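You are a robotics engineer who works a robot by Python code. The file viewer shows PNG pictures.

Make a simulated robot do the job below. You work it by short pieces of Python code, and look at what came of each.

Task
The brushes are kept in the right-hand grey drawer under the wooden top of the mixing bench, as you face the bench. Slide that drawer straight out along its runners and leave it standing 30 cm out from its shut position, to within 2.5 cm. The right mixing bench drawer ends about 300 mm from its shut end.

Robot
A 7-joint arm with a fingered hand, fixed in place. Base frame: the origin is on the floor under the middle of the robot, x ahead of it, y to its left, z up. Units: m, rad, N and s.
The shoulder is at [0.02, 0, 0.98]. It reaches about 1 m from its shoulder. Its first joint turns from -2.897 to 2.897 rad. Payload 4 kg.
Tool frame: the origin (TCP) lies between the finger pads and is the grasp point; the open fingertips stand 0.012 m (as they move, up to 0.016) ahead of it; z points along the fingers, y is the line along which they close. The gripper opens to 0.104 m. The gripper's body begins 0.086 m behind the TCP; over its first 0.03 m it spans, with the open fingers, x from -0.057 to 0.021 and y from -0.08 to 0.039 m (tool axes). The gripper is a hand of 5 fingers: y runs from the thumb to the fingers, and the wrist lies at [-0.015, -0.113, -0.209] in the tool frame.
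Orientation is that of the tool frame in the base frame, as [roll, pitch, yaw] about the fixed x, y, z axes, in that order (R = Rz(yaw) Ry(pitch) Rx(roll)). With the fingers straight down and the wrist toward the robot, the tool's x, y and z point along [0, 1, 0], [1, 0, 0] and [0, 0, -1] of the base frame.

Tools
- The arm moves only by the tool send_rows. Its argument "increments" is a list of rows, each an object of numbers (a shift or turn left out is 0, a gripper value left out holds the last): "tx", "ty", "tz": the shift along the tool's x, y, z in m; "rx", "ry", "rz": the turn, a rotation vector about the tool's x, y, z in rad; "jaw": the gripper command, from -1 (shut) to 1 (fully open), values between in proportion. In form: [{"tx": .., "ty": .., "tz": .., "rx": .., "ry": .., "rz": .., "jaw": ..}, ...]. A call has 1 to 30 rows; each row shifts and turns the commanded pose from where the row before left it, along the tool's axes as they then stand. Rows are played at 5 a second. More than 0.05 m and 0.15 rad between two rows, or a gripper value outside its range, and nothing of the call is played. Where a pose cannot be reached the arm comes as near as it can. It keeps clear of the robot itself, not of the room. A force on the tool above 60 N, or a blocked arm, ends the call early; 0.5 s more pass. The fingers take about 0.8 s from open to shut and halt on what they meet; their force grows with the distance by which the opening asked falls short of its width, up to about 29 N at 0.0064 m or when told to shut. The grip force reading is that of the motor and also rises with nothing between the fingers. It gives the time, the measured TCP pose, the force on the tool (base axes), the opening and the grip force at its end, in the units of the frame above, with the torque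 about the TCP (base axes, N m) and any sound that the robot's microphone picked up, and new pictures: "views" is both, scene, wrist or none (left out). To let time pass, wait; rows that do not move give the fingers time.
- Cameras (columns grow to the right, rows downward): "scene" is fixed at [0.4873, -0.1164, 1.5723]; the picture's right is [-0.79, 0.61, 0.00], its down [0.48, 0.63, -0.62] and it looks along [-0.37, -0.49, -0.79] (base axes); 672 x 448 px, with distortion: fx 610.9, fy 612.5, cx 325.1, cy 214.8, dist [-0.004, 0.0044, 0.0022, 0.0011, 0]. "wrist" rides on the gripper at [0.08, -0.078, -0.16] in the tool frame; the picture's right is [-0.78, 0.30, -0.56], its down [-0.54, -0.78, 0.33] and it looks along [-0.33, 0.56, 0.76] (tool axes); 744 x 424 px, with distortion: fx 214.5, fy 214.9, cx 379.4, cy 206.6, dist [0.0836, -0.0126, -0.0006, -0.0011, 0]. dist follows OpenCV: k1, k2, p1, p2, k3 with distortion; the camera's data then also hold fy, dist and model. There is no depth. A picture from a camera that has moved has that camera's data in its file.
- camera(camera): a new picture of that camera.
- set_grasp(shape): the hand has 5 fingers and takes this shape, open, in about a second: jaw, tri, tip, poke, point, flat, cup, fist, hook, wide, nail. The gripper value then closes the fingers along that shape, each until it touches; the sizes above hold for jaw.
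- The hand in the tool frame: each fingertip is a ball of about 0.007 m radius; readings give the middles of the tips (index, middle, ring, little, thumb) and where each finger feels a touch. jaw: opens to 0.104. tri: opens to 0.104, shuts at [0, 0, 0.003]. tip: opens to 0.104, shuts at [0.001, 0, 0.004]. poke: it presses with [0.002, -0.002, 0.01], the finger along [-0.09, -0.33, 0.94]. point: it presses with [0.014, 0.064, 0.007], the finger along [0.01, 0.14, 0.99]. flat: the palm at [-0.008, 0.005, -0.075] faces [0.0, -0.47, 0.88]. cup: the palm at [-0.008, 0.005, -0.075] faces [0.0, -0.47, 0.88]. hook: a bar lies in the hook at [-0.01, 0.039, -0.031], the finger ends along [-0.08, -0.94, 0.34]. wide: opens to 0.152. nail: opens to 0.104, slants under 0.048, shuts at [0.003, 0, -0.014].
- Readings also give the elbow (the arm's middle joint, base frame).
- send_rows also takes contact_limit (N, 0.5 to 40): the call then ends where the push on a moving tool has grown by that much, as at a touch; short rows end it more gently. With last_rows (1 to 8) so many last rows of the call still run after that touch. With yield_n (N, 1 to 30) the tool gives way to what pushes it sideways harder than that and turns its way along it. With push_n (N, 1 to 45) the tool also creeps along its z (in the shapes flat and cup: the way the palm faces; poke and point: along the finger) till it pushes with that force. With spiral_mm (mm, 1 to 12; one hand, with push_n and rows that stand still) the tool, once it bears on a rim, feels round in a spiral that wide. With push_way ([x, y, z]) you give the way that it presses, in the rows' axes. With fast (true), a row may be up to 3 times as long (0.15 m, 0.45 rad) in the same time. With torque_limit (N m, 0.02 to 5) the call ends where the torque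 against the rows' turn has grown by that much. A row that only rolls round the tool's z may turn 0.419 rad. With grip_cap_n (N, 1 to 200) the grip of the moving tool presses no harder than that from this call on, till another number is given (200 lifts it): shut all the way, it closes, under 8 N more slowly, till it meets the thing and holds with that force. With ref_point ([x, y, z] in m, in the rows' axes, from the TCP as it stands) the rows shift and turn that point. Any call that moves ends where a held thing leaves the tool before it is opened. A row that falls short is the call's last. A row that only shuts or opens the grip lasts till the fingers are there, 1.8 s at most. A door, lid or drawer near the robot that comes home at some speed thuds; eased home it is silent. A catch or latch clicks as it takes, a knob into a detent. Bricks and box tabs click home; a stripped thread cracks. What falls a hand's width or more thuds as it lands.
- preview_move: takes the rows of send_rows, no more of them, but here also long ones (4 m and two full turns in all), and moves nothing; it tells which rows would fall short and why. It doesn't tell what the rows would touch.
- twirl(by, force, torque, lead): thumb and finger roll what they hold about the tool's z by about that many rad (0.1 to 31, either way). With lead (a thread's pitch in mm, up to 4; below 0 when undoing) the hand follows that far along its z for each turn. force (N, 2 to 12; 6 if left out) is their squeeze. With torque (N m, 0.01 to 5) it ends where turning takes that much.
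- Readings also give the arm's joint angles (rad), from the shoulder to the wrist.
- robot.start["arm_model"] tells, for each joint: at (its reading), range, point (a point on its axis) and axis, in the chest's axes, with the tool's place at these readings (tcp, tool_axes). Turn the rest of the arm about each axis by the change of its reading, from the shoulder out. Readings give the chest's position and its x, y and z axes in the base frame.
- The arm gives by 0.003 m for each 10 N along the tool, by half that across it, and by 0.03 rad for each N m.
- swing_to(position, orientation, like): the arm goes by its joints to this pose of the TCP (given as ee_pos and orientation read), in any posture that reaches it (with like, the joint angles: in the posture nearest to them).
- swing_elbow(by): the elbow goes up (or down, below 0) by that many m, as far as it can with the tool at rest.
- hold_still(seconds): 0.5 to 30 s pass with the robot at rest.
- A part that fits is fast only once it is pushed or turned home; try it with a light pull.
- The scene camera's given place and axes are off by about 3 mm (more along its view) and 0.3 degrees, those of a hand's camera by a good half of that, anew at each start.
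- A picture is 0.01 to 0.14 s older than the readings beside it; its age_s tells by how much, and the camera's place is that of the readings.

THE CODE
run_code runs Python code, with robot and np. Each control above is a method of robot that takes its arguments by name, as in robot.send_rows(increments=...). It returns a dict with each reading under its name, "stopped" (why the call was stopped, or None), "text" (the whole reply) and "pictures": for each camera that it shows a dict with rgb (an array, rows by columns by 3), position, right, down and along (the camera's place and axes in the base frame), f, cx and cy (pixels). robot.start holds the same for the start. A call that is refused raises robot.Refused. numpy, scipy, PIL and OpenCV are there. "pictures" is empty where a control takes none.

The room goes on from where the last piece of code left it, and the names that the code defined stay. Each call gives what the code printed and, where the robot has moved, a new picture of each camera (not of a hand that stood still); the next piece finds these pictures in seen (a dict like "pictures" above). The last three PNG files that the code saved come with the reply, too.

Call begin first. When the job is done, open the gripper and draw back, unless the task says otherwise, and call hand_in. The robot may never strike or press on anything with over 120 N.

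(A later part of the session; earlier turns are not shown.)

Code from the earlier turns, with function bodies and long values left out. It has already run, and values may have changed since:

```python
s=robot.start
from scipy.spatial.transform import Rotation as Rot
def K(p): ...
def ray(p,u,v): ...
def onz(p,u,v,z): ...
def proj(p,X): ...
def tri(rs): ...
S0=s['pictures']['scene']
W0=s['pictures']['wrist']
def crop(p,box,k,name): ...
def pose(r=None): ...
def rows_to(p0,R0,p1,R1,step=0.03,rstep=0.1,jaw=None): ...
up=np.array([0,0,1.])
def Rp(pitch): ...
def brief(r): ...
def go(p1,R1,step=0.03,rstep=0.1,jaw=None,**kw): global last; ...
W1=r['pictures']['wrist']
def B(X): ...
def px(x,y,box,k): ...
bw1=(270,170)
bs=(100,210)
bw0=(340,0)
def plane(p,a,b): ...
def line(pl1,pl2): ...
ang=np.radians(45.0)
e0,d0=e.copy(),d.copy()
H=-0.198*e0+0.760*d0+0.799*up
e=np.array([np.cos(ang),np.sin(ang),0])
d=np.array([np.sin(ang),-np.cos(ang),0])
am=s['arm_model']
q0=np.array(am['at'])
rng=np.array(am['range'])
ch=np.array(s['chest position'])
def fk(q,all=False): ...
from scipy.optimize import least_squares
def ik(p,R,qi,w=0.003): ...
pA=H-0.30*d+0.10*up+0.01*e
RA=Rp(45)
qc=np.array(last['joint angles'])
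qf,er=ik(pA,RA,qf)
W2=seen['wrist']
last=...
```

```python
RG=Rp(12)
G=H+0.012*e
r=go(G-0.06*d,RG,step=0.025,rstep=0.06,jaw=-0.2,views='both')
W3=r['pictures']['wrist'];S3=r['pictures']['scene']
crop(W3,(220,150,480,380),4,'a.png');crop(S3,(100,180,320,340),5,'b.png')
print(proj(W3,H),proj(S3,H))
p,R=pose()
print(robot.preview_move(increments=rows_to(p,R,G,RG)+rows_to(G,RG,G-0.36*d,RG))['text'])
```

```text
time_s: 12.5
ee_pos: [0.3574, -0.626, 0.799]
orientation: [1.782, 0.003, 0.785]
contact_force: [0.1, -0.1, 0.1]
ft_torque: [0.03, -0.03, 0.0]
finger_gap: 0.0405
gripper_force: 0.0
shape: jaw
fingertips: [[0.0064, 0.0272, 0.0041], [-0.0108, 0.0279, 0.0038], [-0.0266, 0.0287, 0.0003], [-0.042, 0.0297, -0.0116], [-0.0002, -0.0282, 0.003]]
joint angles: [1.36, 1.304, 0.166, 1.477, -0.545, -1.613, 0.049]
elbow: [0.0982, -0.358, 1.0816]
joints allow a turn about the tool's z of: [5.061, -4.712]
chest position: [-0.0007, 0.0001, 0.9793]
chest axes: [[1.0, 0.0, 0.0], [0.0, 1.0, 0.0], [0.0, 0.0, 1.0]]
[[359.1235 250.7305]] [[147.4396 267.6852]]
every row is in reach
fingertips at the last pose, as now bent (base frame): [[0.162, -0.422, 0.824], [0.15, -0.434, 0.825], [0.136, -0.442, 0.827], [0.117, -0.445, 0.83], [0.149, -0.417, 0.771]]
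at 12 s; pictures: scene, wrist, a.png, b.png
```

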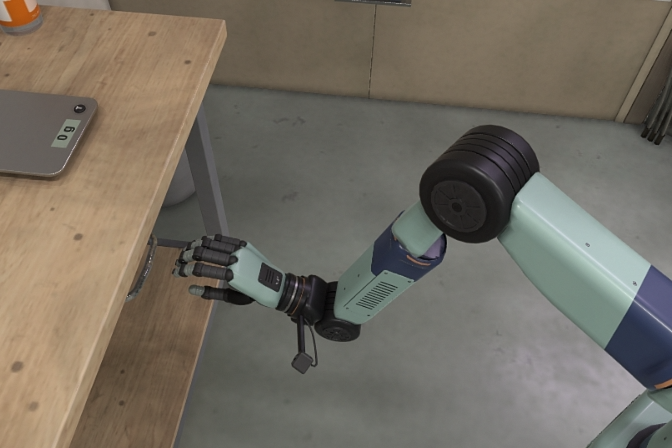

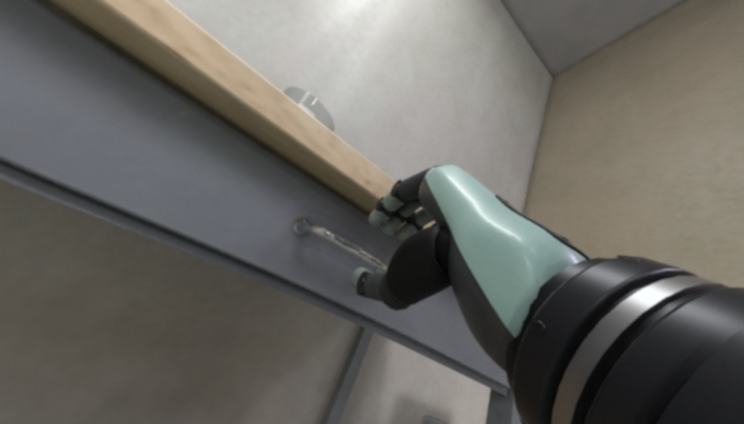

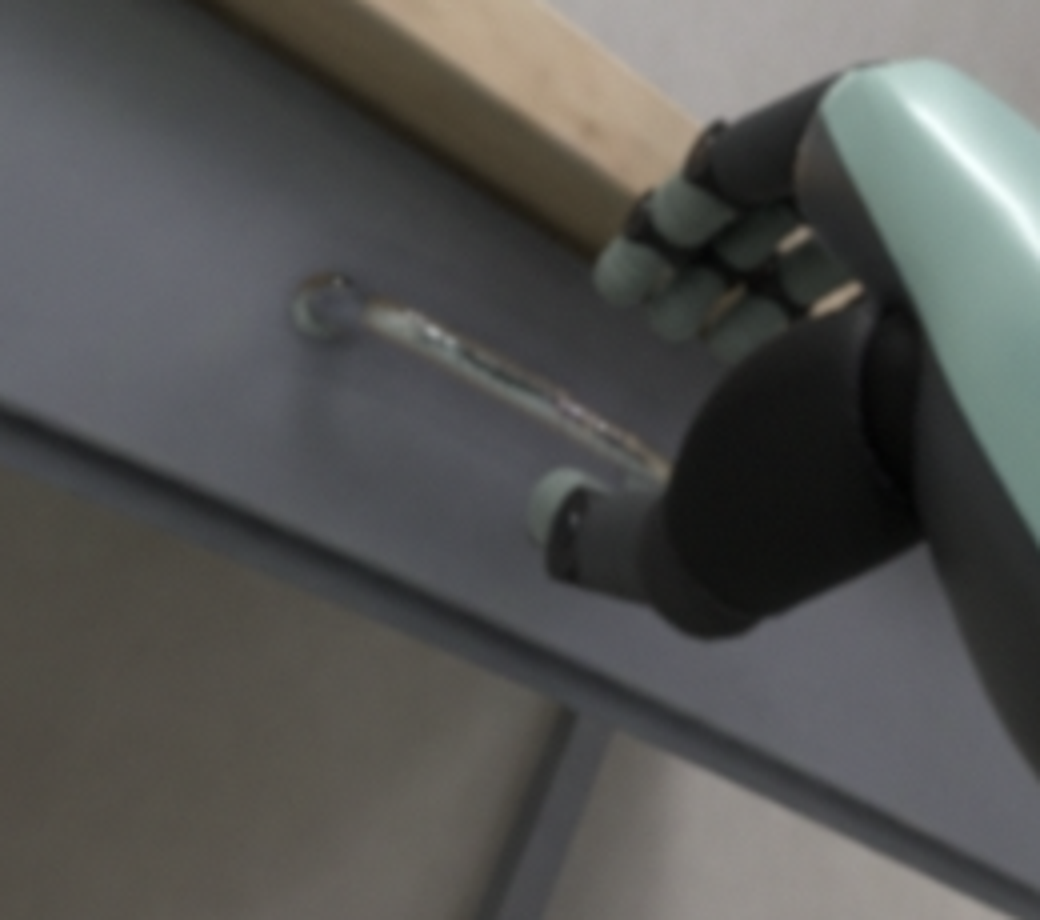

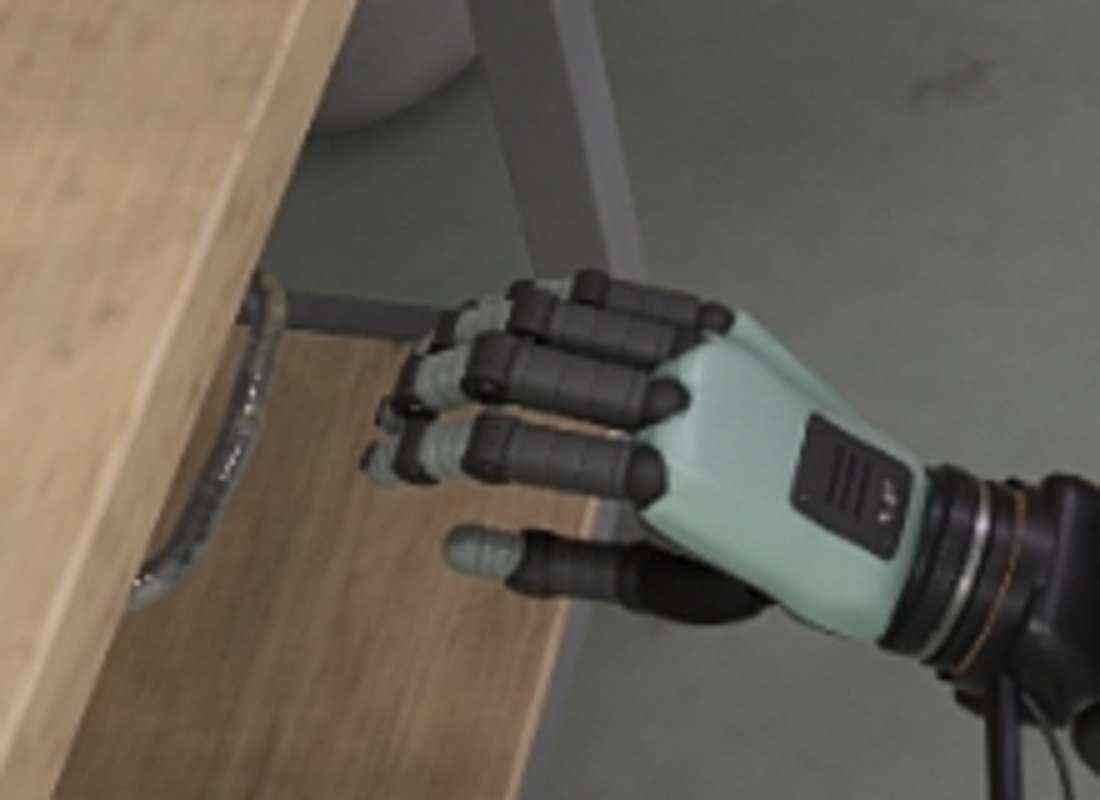

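```python
p,R=pose()
for nm,a,b in(('PIP',(715,160),(487,448)),('DIP',(645,225),(410,450)),('tip',(625,270),(382,465)),('thumb',(562,500),(467,548))):
    X,er=tri([ray(W3,*px(*a,(220,150),4)),ray(S3,*px(*b,(100,180),5))]);print(nm,B(X)-B(p),R.T@(X-p),er)
X,er=tri([ray(W1,*px(250,300,bw1,10)),ray(W0,*px(465,705,bw0,5)),ray(W3,*px(322,305,(220,150),4))]);print('left foot',B(X),er)
print('top lower edge',line(plane(S0,(226.5,36),(69,447)),plane(W3,px(355,0,(220,150),4),px(635,210,(220,150),4))))
print('top lower edge',line(plane(W1,px(350,0,(0,0),8),px(1100,520,bw1,10)),plane(W3,px(355,0,(220,150),4),px(635,210,(220,150),4))))
print(B(H),B(p))
```

```text
PIP [ 0.0121 -0.0249  0.0461] [ 0.0119  0.0399 -0.034 ] [0.003460797426175312, 0.0034607974261753206]
DIP [0.0097 0.0002 0.0357] [ 0.0096  0.035  -0.0073] [0.0037478010199905563, 0.0037478010199904215]
tip [0.0077 0.0095 0.026 ] [0.0077 0.0274 0.0038] [0.0015815380587033679, 0.0015815380587033924]
thumb [ 0.0023 -0.0042 -0.0279] [ 0.0024 -0.0282  0.0017] [0.0027516579143439055, 0.0027516579143437667]
left foot [-0.136   0.8055  0.8011] [0.004611794602095726, 0.002182107610817375, 0.002762806089610793]
top lower edge (np.float64(45.63339555772993), array([0.699 , 0.7147, 0.0247]), array([-0.202 ,  0.7472,  0.8583]))
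top lower edge (np.float64(47.83493551313453), array([-0.6713, -0.7412, -0.0062]), array([-0.202 ,  0.7548,  0.862 ]))
[-0.202  0.759  0.799] [-0.1899  0.6954  0.799 ]
at 12 s; pictures: none, as the robot has not moved
```

```python
last=robot.send_rows(increments=[{'jaw':-0.35},{}]);brief(last)
r=go(G+0.008*d-0.002*up,RG,step=0.008,contact_limit=4,views='both')
W4=r['pictures']['wrist'];S4=r['pictures']['scene']
crop(W4,(240,130,480,330),5,'a.png');crop(S4,(100,200,260,340),6,'b.png');print(B(r['ee_pos']))
```

```text
stopped None; time_s 13.7; ee_pos [0.3575, -0.6258, 0.7989]; orientation [1.78, 0.003, 0.782]; contact_force [-0.6, -0.3, 0.8]; ft_torque [0.02, -0.05, 0.01]; finger_gap 0.0327; gripper_force 0.0; joint angles [1.358, 1.304, 0.166, 1.477, -0.543, -1.613, 0.047]; elbow [0.0985, -0.3576, 1.0785]; 
time_s: 17.1
ee_pos: [0.4107, -0.6766, 0.7969]
orientation: [1.78, -0.004, 0.791]
contact_force: [0.1, -0.7, 0.8]
ft_torque: [0.0, -0.03, -0.01]
finger_gap: 0.0334
gripper_force: 0.1
shape: jaw
fingertips: [[0.0064, 0.0237, 0.004], [-0.0105, 0.0237, 0.0034], [-0.0269, 0.025, 0.0005], [-0.0415, 0.0267, -0.0117], [-0.0004, -0.0256, 0.0034]]
joint angles: [1.306, 1.391, 0.204, 1.216, -0.525, -1.443, 0.093]
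elbow: [0.1192, -0.3635, 1.0463]
joints allow a turn about the tool's z of: [5.236, -4.712]
chest position: [-0.0007, 0.0001, 0.9793]
chest axes: [[1.0, 0.0, 0.0], [0.0, 1.0, 0.0], [0.0, 0.0, 1.0]]
[-0.188   0.7688  0.7969]
at 17 s; pictures: scene, wrist, a.png, b.png
```

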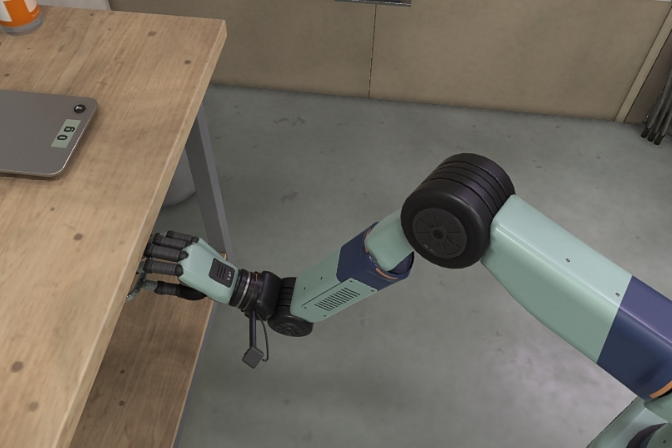

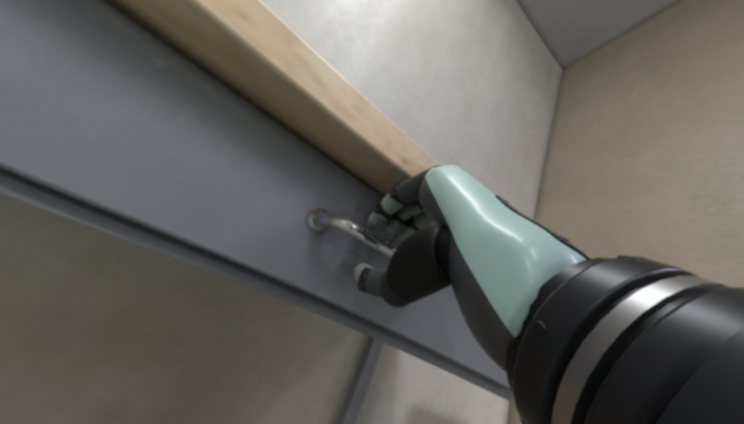

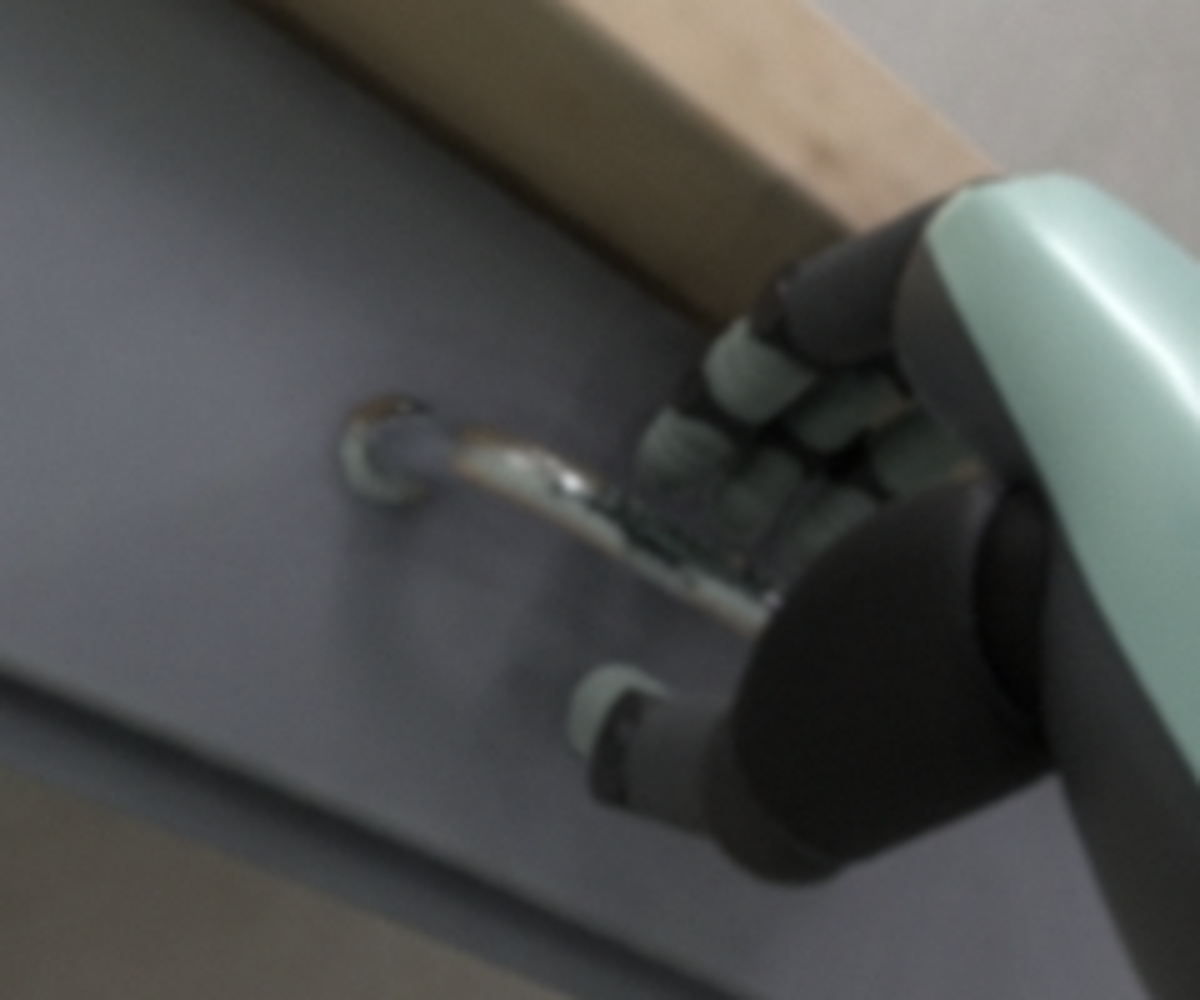

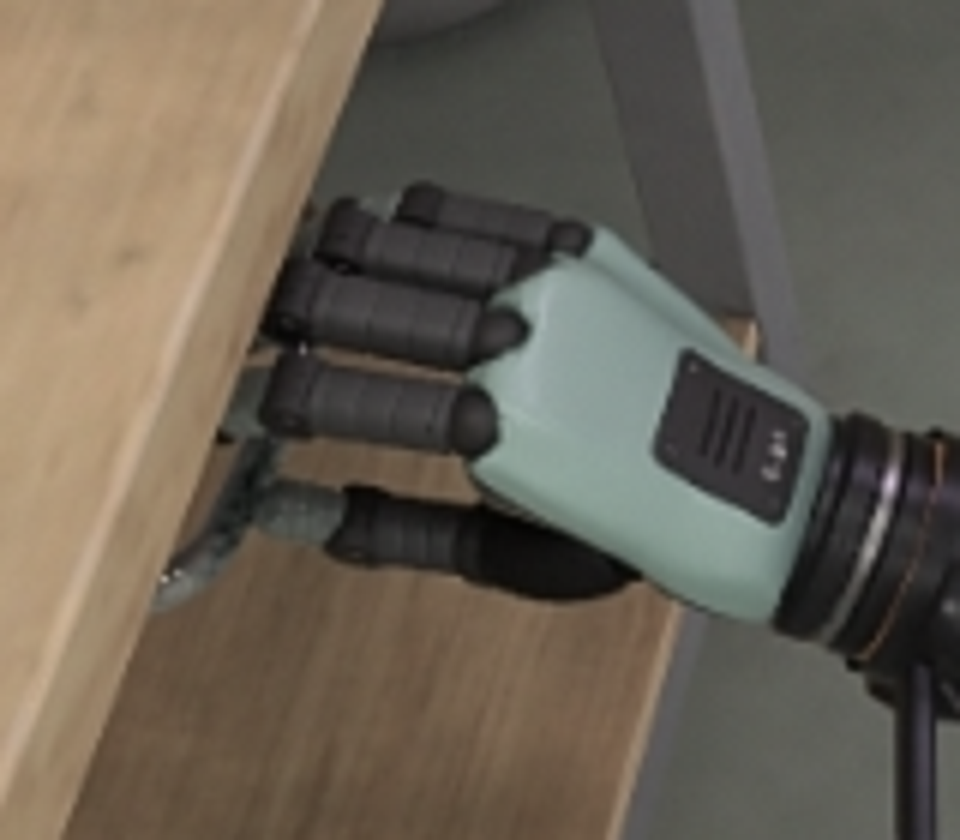

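```python
p,R=pose()
def barfit(W,wc,S=S0,pts=[(290,650),(335,570),(375,490),(405,410)]):
  for x,y in pts:
    o,dd=ray(S,*px(x,y,bs,8))
    ts=np.linspace(0.8,1.1,601);P=o+ts[:,None]*dd;uv=proj(W,P)
    cur=np.concatenate([np.linspace(wc[i],wc[i+1],50) for i in range(len(wc)-1)])
    D=np.linalg.norm(uv[:,None]-cur[None],axis=2).min(1);i=D.argmin();print(B(P[i]),R.T@(P[i]-p),D[i].round(2))
barfit(W4,np.array([px(x,y,(240,130),5) for x,y in [(460,450),(560,492),(660,552),(760,612)]]))
X,er=tri([ray(W1,*px(250,300,bw1,10)),ray(W0,*px(465,705,bw0,5)),ray(W3,*px(322,305,(220,150),4)),ray(W4,*px(388,450,(240,130),5))]);print('left foot',B(X),er)
print((proj(W4,p)+0.5-[240,130])*5)
```

```text
[-0.1618  0.7642  0.7975] [ 0.0263 -0.0005 -0.0045] 0.22
[-0.1796  0.7616  0.7971] [ 0.0084 -0.0013 -0.0071] 0.12
[-0.1979  0.7599  0.7966] [-0.0099 -0.0022 -0.0087] 0.28
[-0.2127  0.7575  0.802 ] [-0.0246  0.0027 -0.0123] 15.49
left foot [-0.1361  0.8068  0.8003] [0.005155232824698457, 0.002361465576185821, 0.001791849763066779, 0.0017882226301605688]
[[686.4397 581.3822]]
at 17 s; pictures: none, as the robot has not moved
```

```python
last=robot.send_rows(increments=[{'jaw':-0.6},{'jaw':-0.8},{'jaw':-1},{},{},{}],views='both');print(last['text'])
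W5=last['pictures']['wrist'];S5=last['pictures']['scene']
crop(W5,(240,130,480,330),5,'a.png');pg,Rg=pose();print(B(pg))
```

```text
time_s: 19.2
ee_pos: [0.4122, -0.6791, 0.7947]
orientation: [1.783, 0.004, 0.79]
contact_force: [2.5, -4.6, 0.0]
mean force: [1.29, -1.69, -0.12]
ft_torque: [-0.17, 0.16, -0.01]
finger_gap: 0.0068
gripper_force: 29.3
shape: jaw
fingertips: [[0.0065, 0.0083, 0.002], [-0.0118, 0.0064, 0.0014], [-0.0268, 0.0076, 0.0006], [-0.0434, 0.0104, -0.0118], [0.0014, -0.0045, 0.0]]
touch: [[0.0075, 0.006, -0.0033], [-0.0112, 0.0056, -0.0025], [-0.0281, 0.0051, -0.004], [-0.0426, 0.0067, -0.0094], [0.0011, -0.0025, -0.005]]
joint angles: [1.302, 1.395, 0.201, 1.21, -0.527, -1.438, 0.087]
elbow: [0.1191, -0.359, 1.0455]
joints allow a turn about the tool's z of: [5.236, -4.712]
chest position: [-0.0006, -0.0, 0.9793]
chest axes: [[1.0, 0.0, -0.0001], [0.0, 1.0, 0.0002], [0.0001, -0.0002, 1.0]]
[-0.1887  0.7717  0.7947]
at 19 s; pictures: scene, wrist, a.png
```

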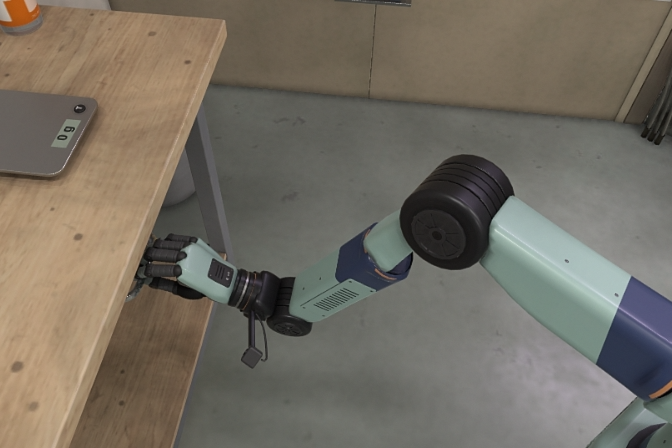

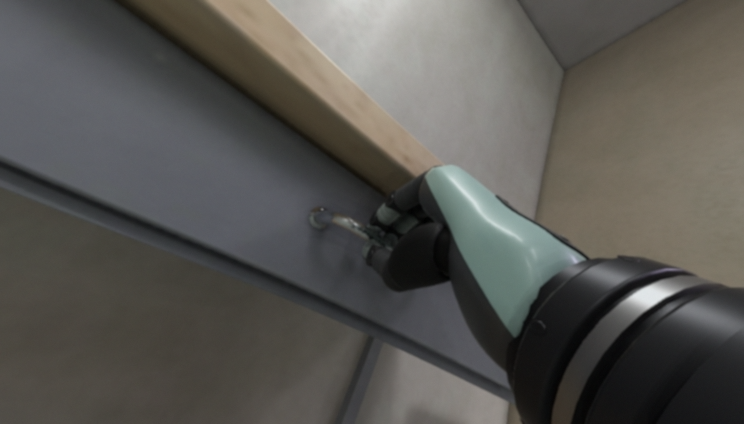

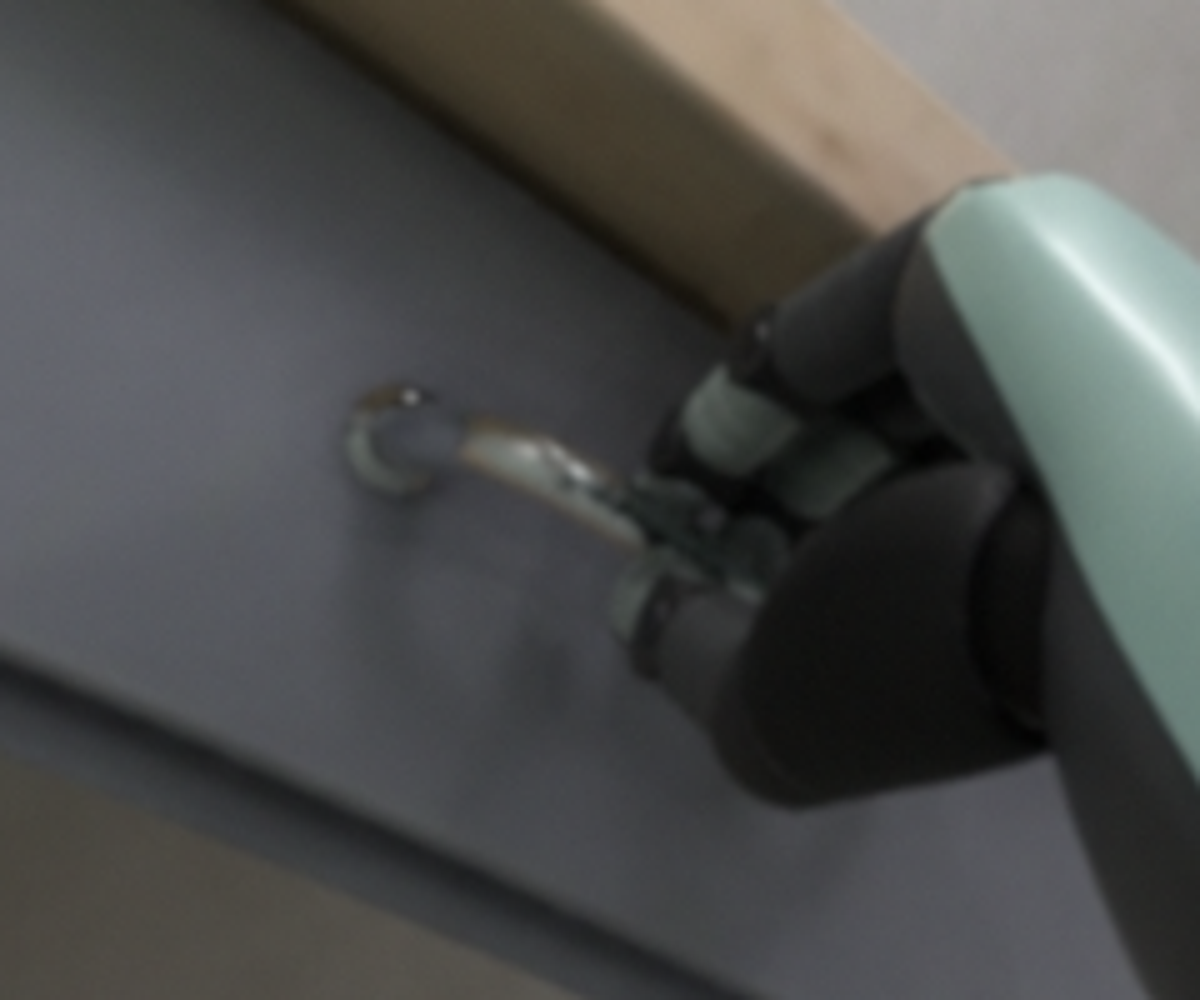

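```python
def pull(dist,step=0.005,**kw):
    global last
    n=int(np.ceil(abs(dist)/step));t=RG.T@(-d*dist/n)
    last=robot.send_rows(increments=[dict(tx=float(t[0]),ty=float(t[1]),tz=float(t[2]))]*n+[{},{}],**kw);print(last['text'])
    print('moved',B(last['ee_pos'])-B(pg),'force',B(last['contact_force']))
    return last
r=pull(0.04,contact_limit=28,views='both')
crop(r['pictures']['wrist'],(240,130,480,330),5,'a.png')
```

```text
time_s: 21.4
ee_pos: [0.3846, -0.6514, 0.7947]
orientation: [1.782, 0.003, 0.79]
contact_force: [4.0, -2.4, -0.3]
mean force: [4.03, -3.04, -0.53]
ft_torque: [-0.18, 0.17, -0.04]
finger_gap: 0.0059
gripper_force: 29.0
shape: jaw
fingertips: [[0.0065, 0.0083, 0.002], [-0.0118, 0.0064, 0.0014], [-0.0268, 0.0076, 0.0006], [-0.0434, 0.0104, -0.0118], [0.001, -0.0051, 0.001]]
touch: [[0.007, 0.007, -0.0033], [-0.0113, 0.0055, -0.003], [-0.0276, 0.0061, -0.0028], [-0.0429, 0.0065, -0.0098], [0.0004, -0.0023, -0.0046]]
joint angles: [1.333, 1.346, 0.187, 1.353, -0.538, -1.529, 0.066]
elbow: [0.1058, -0.3612, 1.0647]
joints allow a turn about the tool's z of: [5.236, -4.712]
chest position: [-0.0006, -0.0, 0.9793]
chest axes: [[1.0, 0.0, -0.0002], [0.0, 1.0, 0.0002], [0.0002, -0.0002, 1.0]]
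moved [ 0.0001 -0.0391  0.    ] force [ 1.1314  4.5255 -0.3   ]
at 21 s; pictures: scene, wrist, a.png
```

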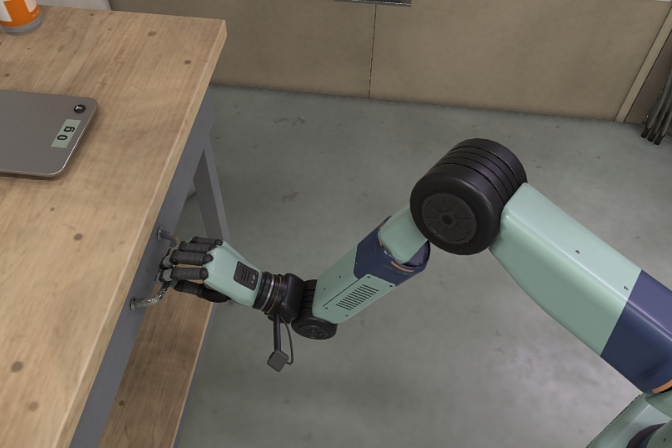

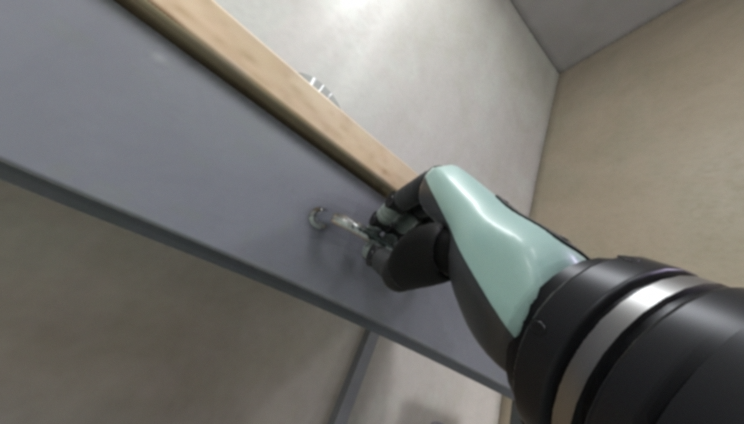

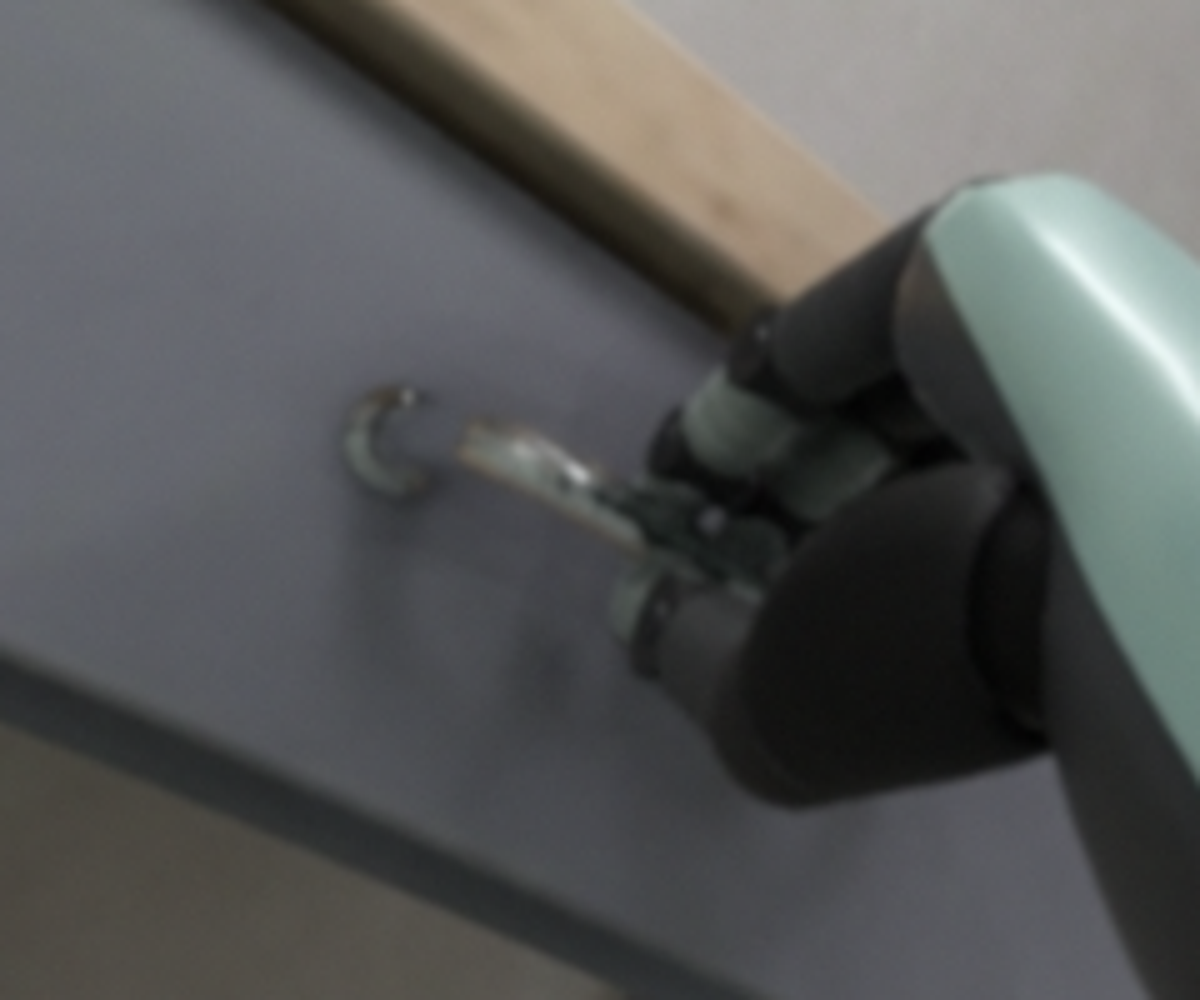

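```python
r=pull(0.13,contact_limit=20,views='both')
```

```text
time_s: 27.2
ee_pos: [0.2926, -0.5607, 0.795]
orientation: [1.784, 0.003, 0.787]
contact_force: [4.9, -3.7, -4.8]
mean force: [4.6, -3.01, -5.08]
ft_torque: [-0.15, 0.1, -0.04]
finger_gap: 0.006
gripper_force: 28.7
shape: jaw
fingertips: [[0.0085, 0.0076, 0.0024], [-0.0115, 0.0042, 0.0021], [-0.028, 0.0068, 0.001], [-0.0428, 0.009, -0.0128], [0.001, -0.0051, 0.001]]
touch: [[0.0092, 0.0063, -0.0029], [-0.0096, 0.0038, -0.0036], [-0.0282, 0.0049, -0.0044], [-0.0418, 0.0059, -0.01], [0.0012, -0.003, -0.0052]]
joint angles: [1.44, 1.246, 0.12, 1.737, -0.628, -1.806, -0.002]
elbow: [0.0706, -0.3529, 1.1029]
joints allow a turn about the tool's z of: [5.061, -4.712]
chest position: [-0.0005, -0.0001, 0.9793]
chest axes: [[1.0, 0.0, -0.0002], [0.0, 1.0, 0.0002], [0.0002, -0.0002, 1.0]]
moved [-0.0008 -0.1683  0.0003] force [ 0.8485  6.0811 -4.8   ]
at 27 s; pictures: scene, wrist
```

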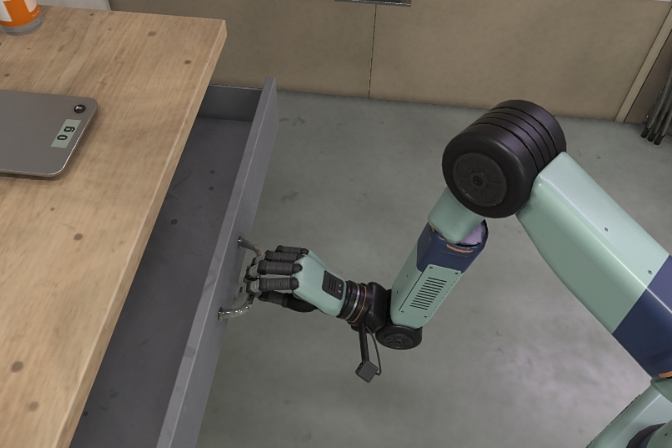

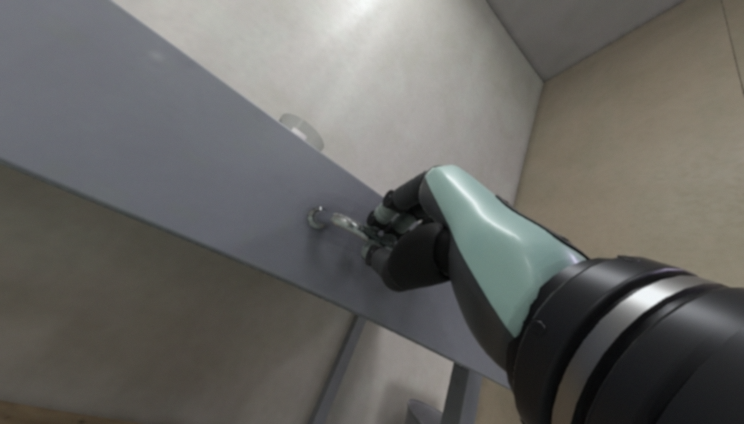

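```python
t=RG.T@(-0.001*up)
last=robot.send_rows(increments=[dict(tx=float(t[0]),ty=float(t[1]),tz=float(t[2])),{},{}]);brief(last)
t=RG.T@(-d*0.02)
print(robot.preview_move(increments=[dict(tx=float(t[0]),ty=float(t[1]),tz=float(t[2]))]*10)['text'])
r=pull(0.09,contact_limit=15,views='both')
```

```text
stopped None; time_s 28.1; ee_pos [0.2925, -0.5601, 0.7949]; orientation [1.785, 0.005, 0.789]; contact_force [5.9, -1.9, -1.7]; ft_torque [-0.2, 0.18, -0.1]; finger_gap 0.006; gripper_force 28.9; joint angles [1.44, 1.25, 0.12, 1.737, -0.63, -1.81, -0.005]; elbow [0.0677, -0.3531, 1.0993]; 
every row is in reach
fingertips at the last pose, as now bent (base frame): [[0.153, -0.417, 0.804], [0.142, -0.428, 0.801], [0.13, -0.439, 0.804], [0.111, -0.441, 0.809], [0.148, -0.416, 0.792]]
time_s: 32.8
ee_pos: [0.2294, -0.4969, 0.7943]
orientation: [1.785, 0.005, 0.789]
contact_force: [5.5, -2.5, -4.8]
mean force: [5.04, -2.17, -4.14]
ft_torque: [-0.24, 0.16, -0.05]
finger_gap: 0.005
gripper_force: 29.0
shape: jaw
fingertips: [[0.0063, 0.0074, 0.0016], [-0.0115, 0.0042, 0.0021], [-0.0273, 0.0075, 0.0009], [-0.0429, 0.0104, -0.0125], [0.0008, -0.0049, -0.0006]]
touch: [[0.0064, 0.0067, -0.0037], [-0.0108, 0.0055, -0.0042], [-0.0282, 0.006, -0.0033], [-0.0425, 0.0066, -0.0093], [0.002, -0.0025, -0.0054]]
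joint angles: [1.815, 1.285, 0.34, 1.939, -1.002, -1.772, -0.257]
elbow: [-0.0677, -0.3539, 1.0906]
joints allow a turn about the tool's z of: [5.236, -4.712]
chest position: [-0.0005, -0.0001, 0.9793]
chest axes: [[1.0, 0.0, -0.0002], [0.0, 1.0, 0.0002], [0.0002, -0.0002, 1.0]]
moved [-0.0004 -0.2581 -0.0004] force [ 2.1213  5.6569 -4.8   ]
at 33 s; pictures: scene, wrist
```

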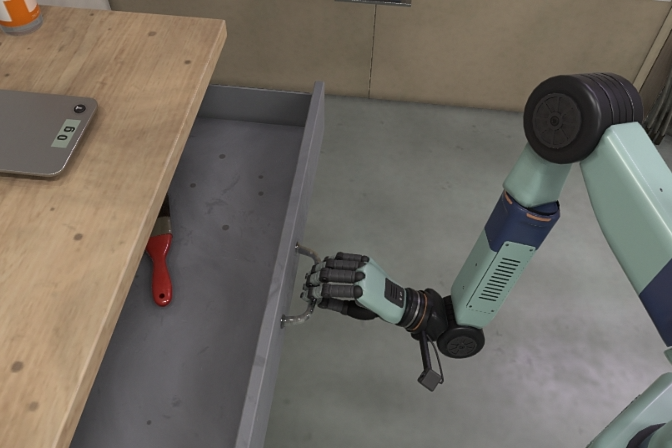

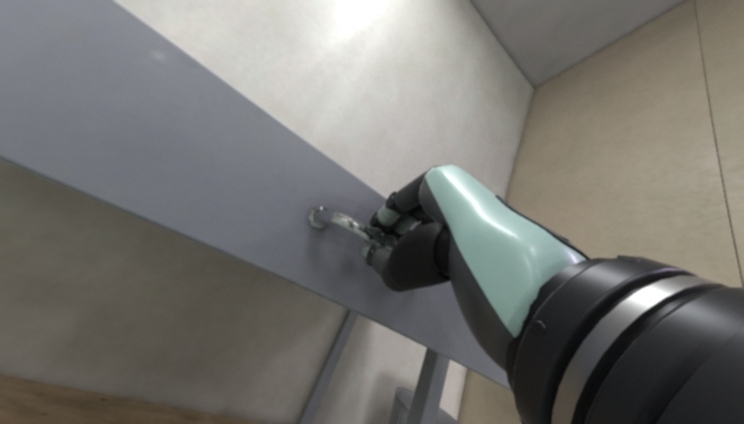

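```python
r=pull(0.042,step=0.003,contact_limit=10,views='both')
W6=r['pictures']['wrist'];S6=r['pictures']['scene']
crop(W6,(240,130,480,330),5,'a.png')
```

```text
time_s: 36.3
ee_pos: [0.1977, -0.4676, 0.7949]
orientation: [1.787, 0.005, 0.789]
contact_force: [6.0, -2.1, -5.8]
mean force: [5.43, -2.35, -5.82]
ft_torque: [-0.26, 0.16, -0.05]
finger_gap: 0.0051
gripper_force: 29.0
shape: jaw
fingertips: [[0.0074, 0.0069, 0.0024], [-0.0115, 0.0042, 0.0021], [-0.0273, 0.0075, 0.0009], [-0.0423, 0.0098, -0.0117], [0.0008, -0.0049, -0.0006]]
touch: [[0.0067, 0.0059, -0.0038], [-0.0115, 0.0045, -0.0048], [-0.0276, 0.0059, -0.0039], [-0.0417, 0.0069, -0.0102], [0.0012, -0.0026, -0.0049]]
joint angles: [1.974, 1.312, 0.389, 2.019, -1.154, -1.737, -0.335]
elbow: [-0.126, -0.3373, 1.0777]
joints allow a turn about the tool's z of: [4.538, -4.712]
chest position: [-0.0005, -0.0001, 0.9793]
chest axes: [[1.0, 0.0, -0.0002], [0.0, 1.0, 0.0002], [0.0002, -0.0002, 1.0]]
moved [-0.0021 -0.3012  0.0002] force [ 2.7577  5.7276 -5.8   ]
at 36 s; pictures: scene, wrist, a.png
```

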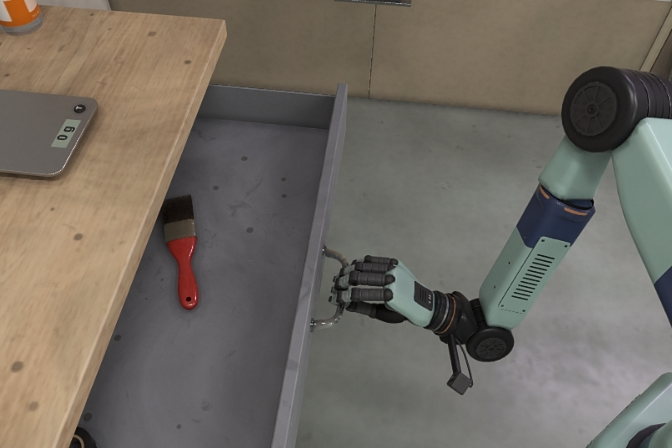

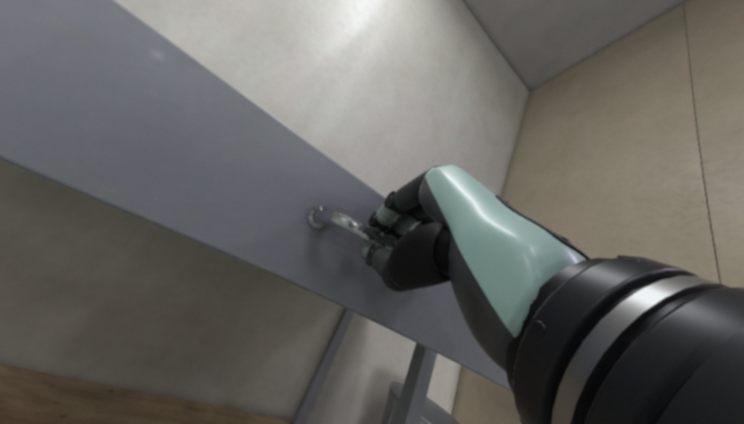

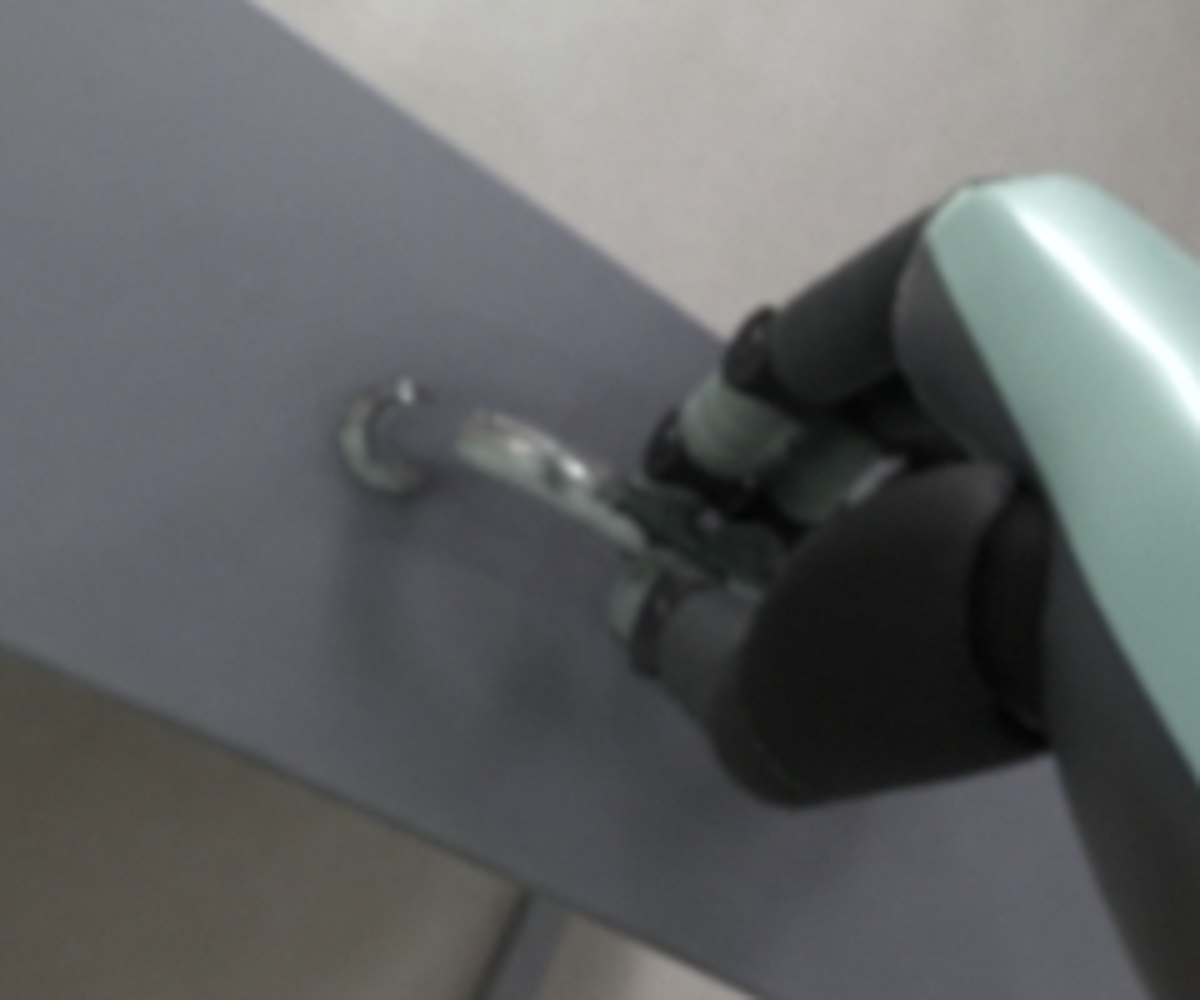

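```python
last=robot.send_rows(increments=[{'jaw':-0.8},{'jaw':-0.6},{'jaw':-0.3},{'jaw':0.0},{},{}]);print(last['text'])
assert last['finger_gap']>0.04
r=pull(0.05,contact_limit=4,views='both')
```

```text
time_s: 39.5
ee_pos: [0.1977, -0.4676, 0.7949]
orientation: [1.787, 0.005, 0.789]
contact_force: [1.1, 0.3, -0.4]
mean force: [0.32, -0.02, -0.71]
ft_torque: [-0.01, 0.04, -0.01]
finger_gap: 0.0509
gripper_force: 0.0
shape: jaw
fingertips: [[0.0063, 0.0334, 0.0049], [-0.011, 0.0332, 0.0034], [-0.0282, 0.0328, 0.0007], [-0.0422, 0.0346, -0.0126], [0.0, -0.0347, 0.0025]]
joint angles: [1.972, 1.312, 0.389, 2.019, -1.154, -1.737, -0.333]
elbow: [-0.126, -0.3373, 1.0777]
joints allow a turn about the tool's z of: [4.538, -4.712]
chest position: [-0.0007, 0.0001, 0.9793]
chest axes: [[1.0, 0.0, 0.0], [0.0, 1.0, 0.0], [0.0, 0.0, 1.0]]
time_s: 42.1
ee_pos: [0.1614, -0.4321, 0.7987]
orientation: [1.784, -0.003, 0.787]
contact_force: [0.0, -0.5, -0.1]
mean force: [0.24, 0.19, 0.52]
ft_torque: [0.02, -0.01, 0.0]
finger_gap: 0.0509
gripper_force: 0.0
shape: jaw
fingertips: [[0.0063, 0.0334, 0.0049], [-0.011, 0.0332, 0.0034], [-0.0282, 0.0328, 0.0007], [-0.0422, 0.0346, -0.0126], [0.0, -0.0347, 0.0025]]
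joint angles: [2.155, 1.333, 0.407, 2.107, -1.321, -1.695, -0.382]
elbow: [-0.1843, -0.3105, 1.0692]
joints allow a turn about the tool's z of: [3.491, -3.316]
chest position: [-0.0007, 0.0001, 0.9793]
chest axes: [[1.0, 0.0, 0.0], [0.0, 1.0, 0.0], [0.0, 0.0, 1.0]]
moved [-0.0027 -0.352   0.004 ] force [-0.3536  0.3536 -0.1   ]
at 42 s; pictures: scene, wrist
```

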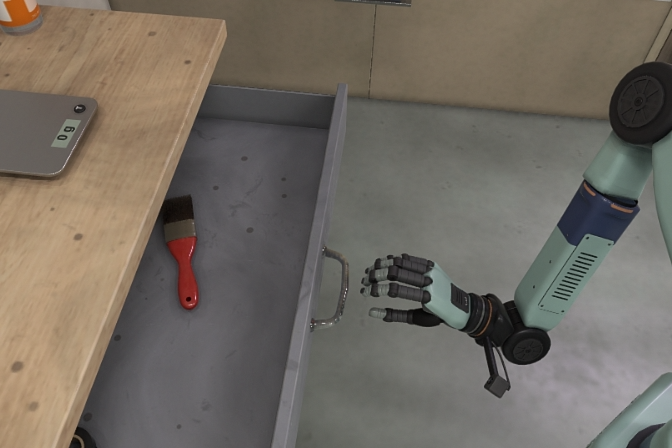

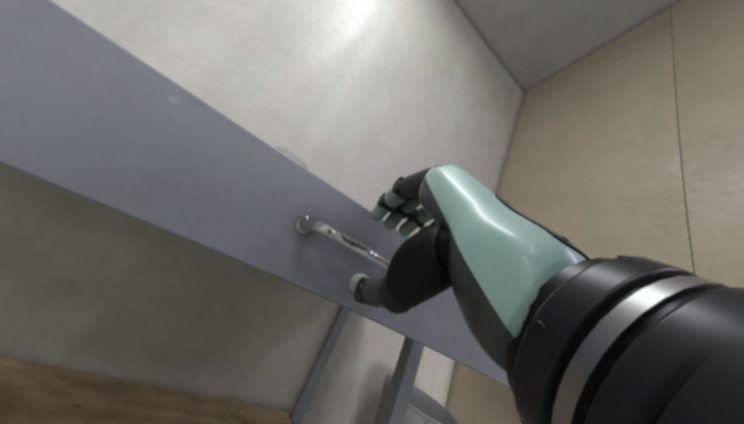

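```python
p,R=pose()
pE=-0.28*e+0.36*d+0.97*up;RE=Rp(60)
rows=rows_to(p,R,pE,RE,0.015,0.05)
tx=robot.preview_move(increments=rows)['text'];print(tx)
if tx.startswith('every row'):
    r=go(pE,RE,0.015,0.05,contact_limit=8)
    last=robot.send_rows(increments=[{'jaw':1.0},{}])
    last=robot.hold_still(seconds=4);brief(last)
```

```text
every row is in reach
fingertips at the last pose, as now bent (base frame): [[0.082, -0.469, 0.983], [0.07, -0.481, 0.983], [0.057, -0.491, 0.986], [0.044, -0.498, 0.998], [0.036, -0.432, 0.95]]
time_s: 50.8
ee_pos: [0.0568, -0.4523, 0.9691]
orientation: [2.614, 0.005, 0.788]
contact_force: [-0.2, 0.5, -0.7]
ft_torque: [0.01, 0.03, 0.02]
finger_gap: 0.0509
gripper_force: 0.0
shape: jaw
fingertips: [[0.0063, 0.0334, 0.0049], [-0.011, 0.0332, 0.0034], [-0.0282, 0.0328, 0.0007], [-0.0422, 0.0346, -0.0126], [0.0, -0.0347, 0.0025]]
joint angles: [2.241, 0.182, 0.339, 2.159, -1.623, -0.941, 0.901]
elbow: [-0.0242, -0.0538, 1.3564]
joints allow a turn about the tool's z of: [4.712, -4.887]
chest position: [-0.0007, 0.0001, 0.9793]
chest axes: [[1.0, 0.0, 0.0], [0.0, 1.0, 0.0], [0.0, 0.0, 1.0]]
stopped None; time_s 56.1; ee_pos [0.0567, -0.4523, 0.9692]; orientation [2.614, 0.005, 0.788]; contact_force [-0.9, -0.5, -0.2]; ft_torque [-0.03, -0.02, 0.0]; finger_gap 0.1023; gripper_force 0.0; joint angles [2.239, 0.182, 0.339, 2.159, -1.623, -0.941, 0.901]; elbow [-0.023, -0.0541, 1.3574];
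at 56 s; pictures: scene, wrist
```

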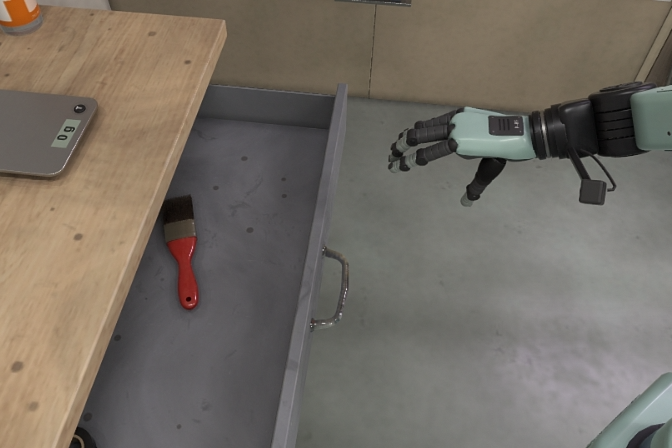

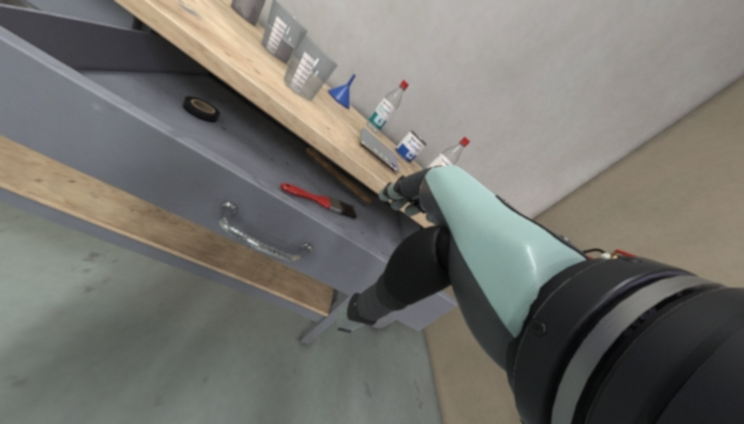

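```python
S7=seen['scene'];W7=seen['wrist']
print('bar before',B(onz(S0,*px(375,490,bs,8),0.798)),'after',B(onz(S7,344.5,287,0.798)))
X,er=tri([ray(S7,312,325),ray(W7,229.5,209)]);print('left foot now',B(X),er,'before d=0.806')
# bottom edges of both fronts at the start (picture W2), on the plane z=0.743
crop(W2,(0,30,220,190),5,'a.png')
for uv in [(10,62),(90,105),(118,121),(200,165),(300,220)]: print(uv,B(onz(W2,*uv,0.743)))
```

```text
bar before [-0.1971  0.7593  0.798 ] after [-0.2083  0.4609  0.798 ]
left foot now [-0.1388  0.4988  0.8005] [0.00046315593935509884, 0.0004631559393550132] before d=0.806
(10, 62) [0.3081 0.8026 0.743 ]
(90, 105) [0.2198 0.8062 0.743 ]
(118, 121) [0.1817 0.8034 0.743 ]
(200, 165) [0.0579 0.8053 0.743 ]
(300, 220) [-0.1576  0.8049  0.743 ]
at 56 s; pictures: a.png
```

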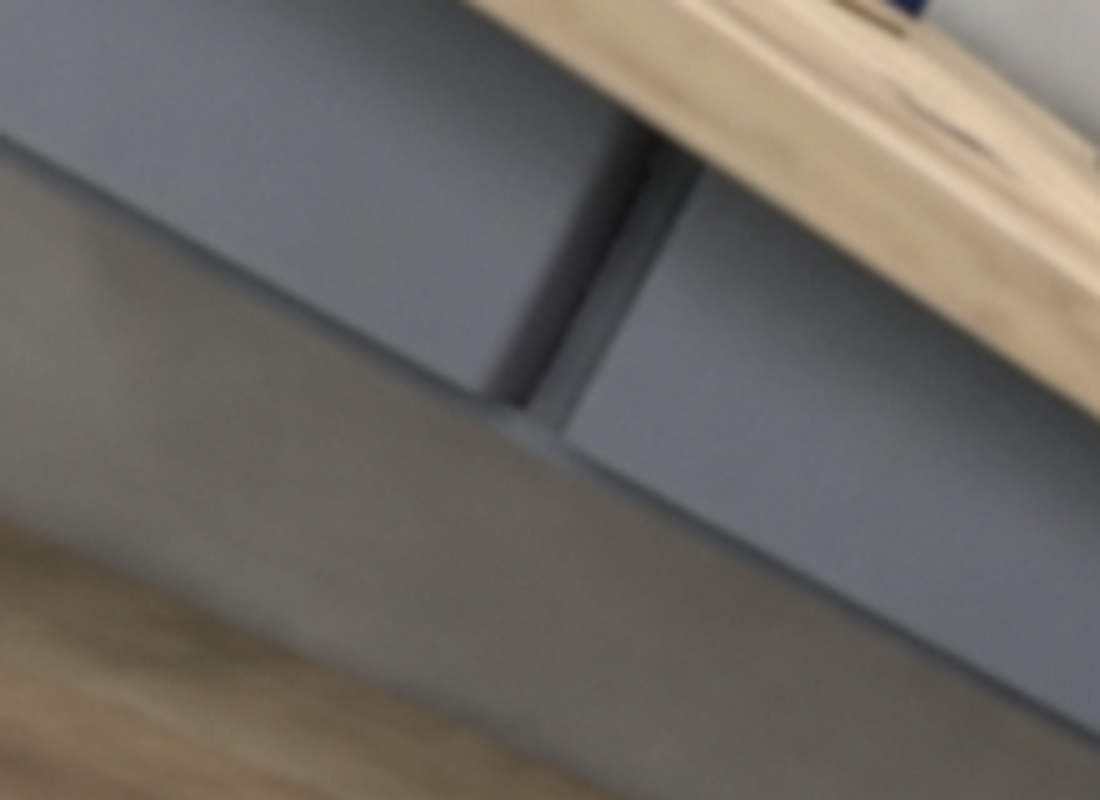

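Request:
hand_in()

```text
Handed in.
```

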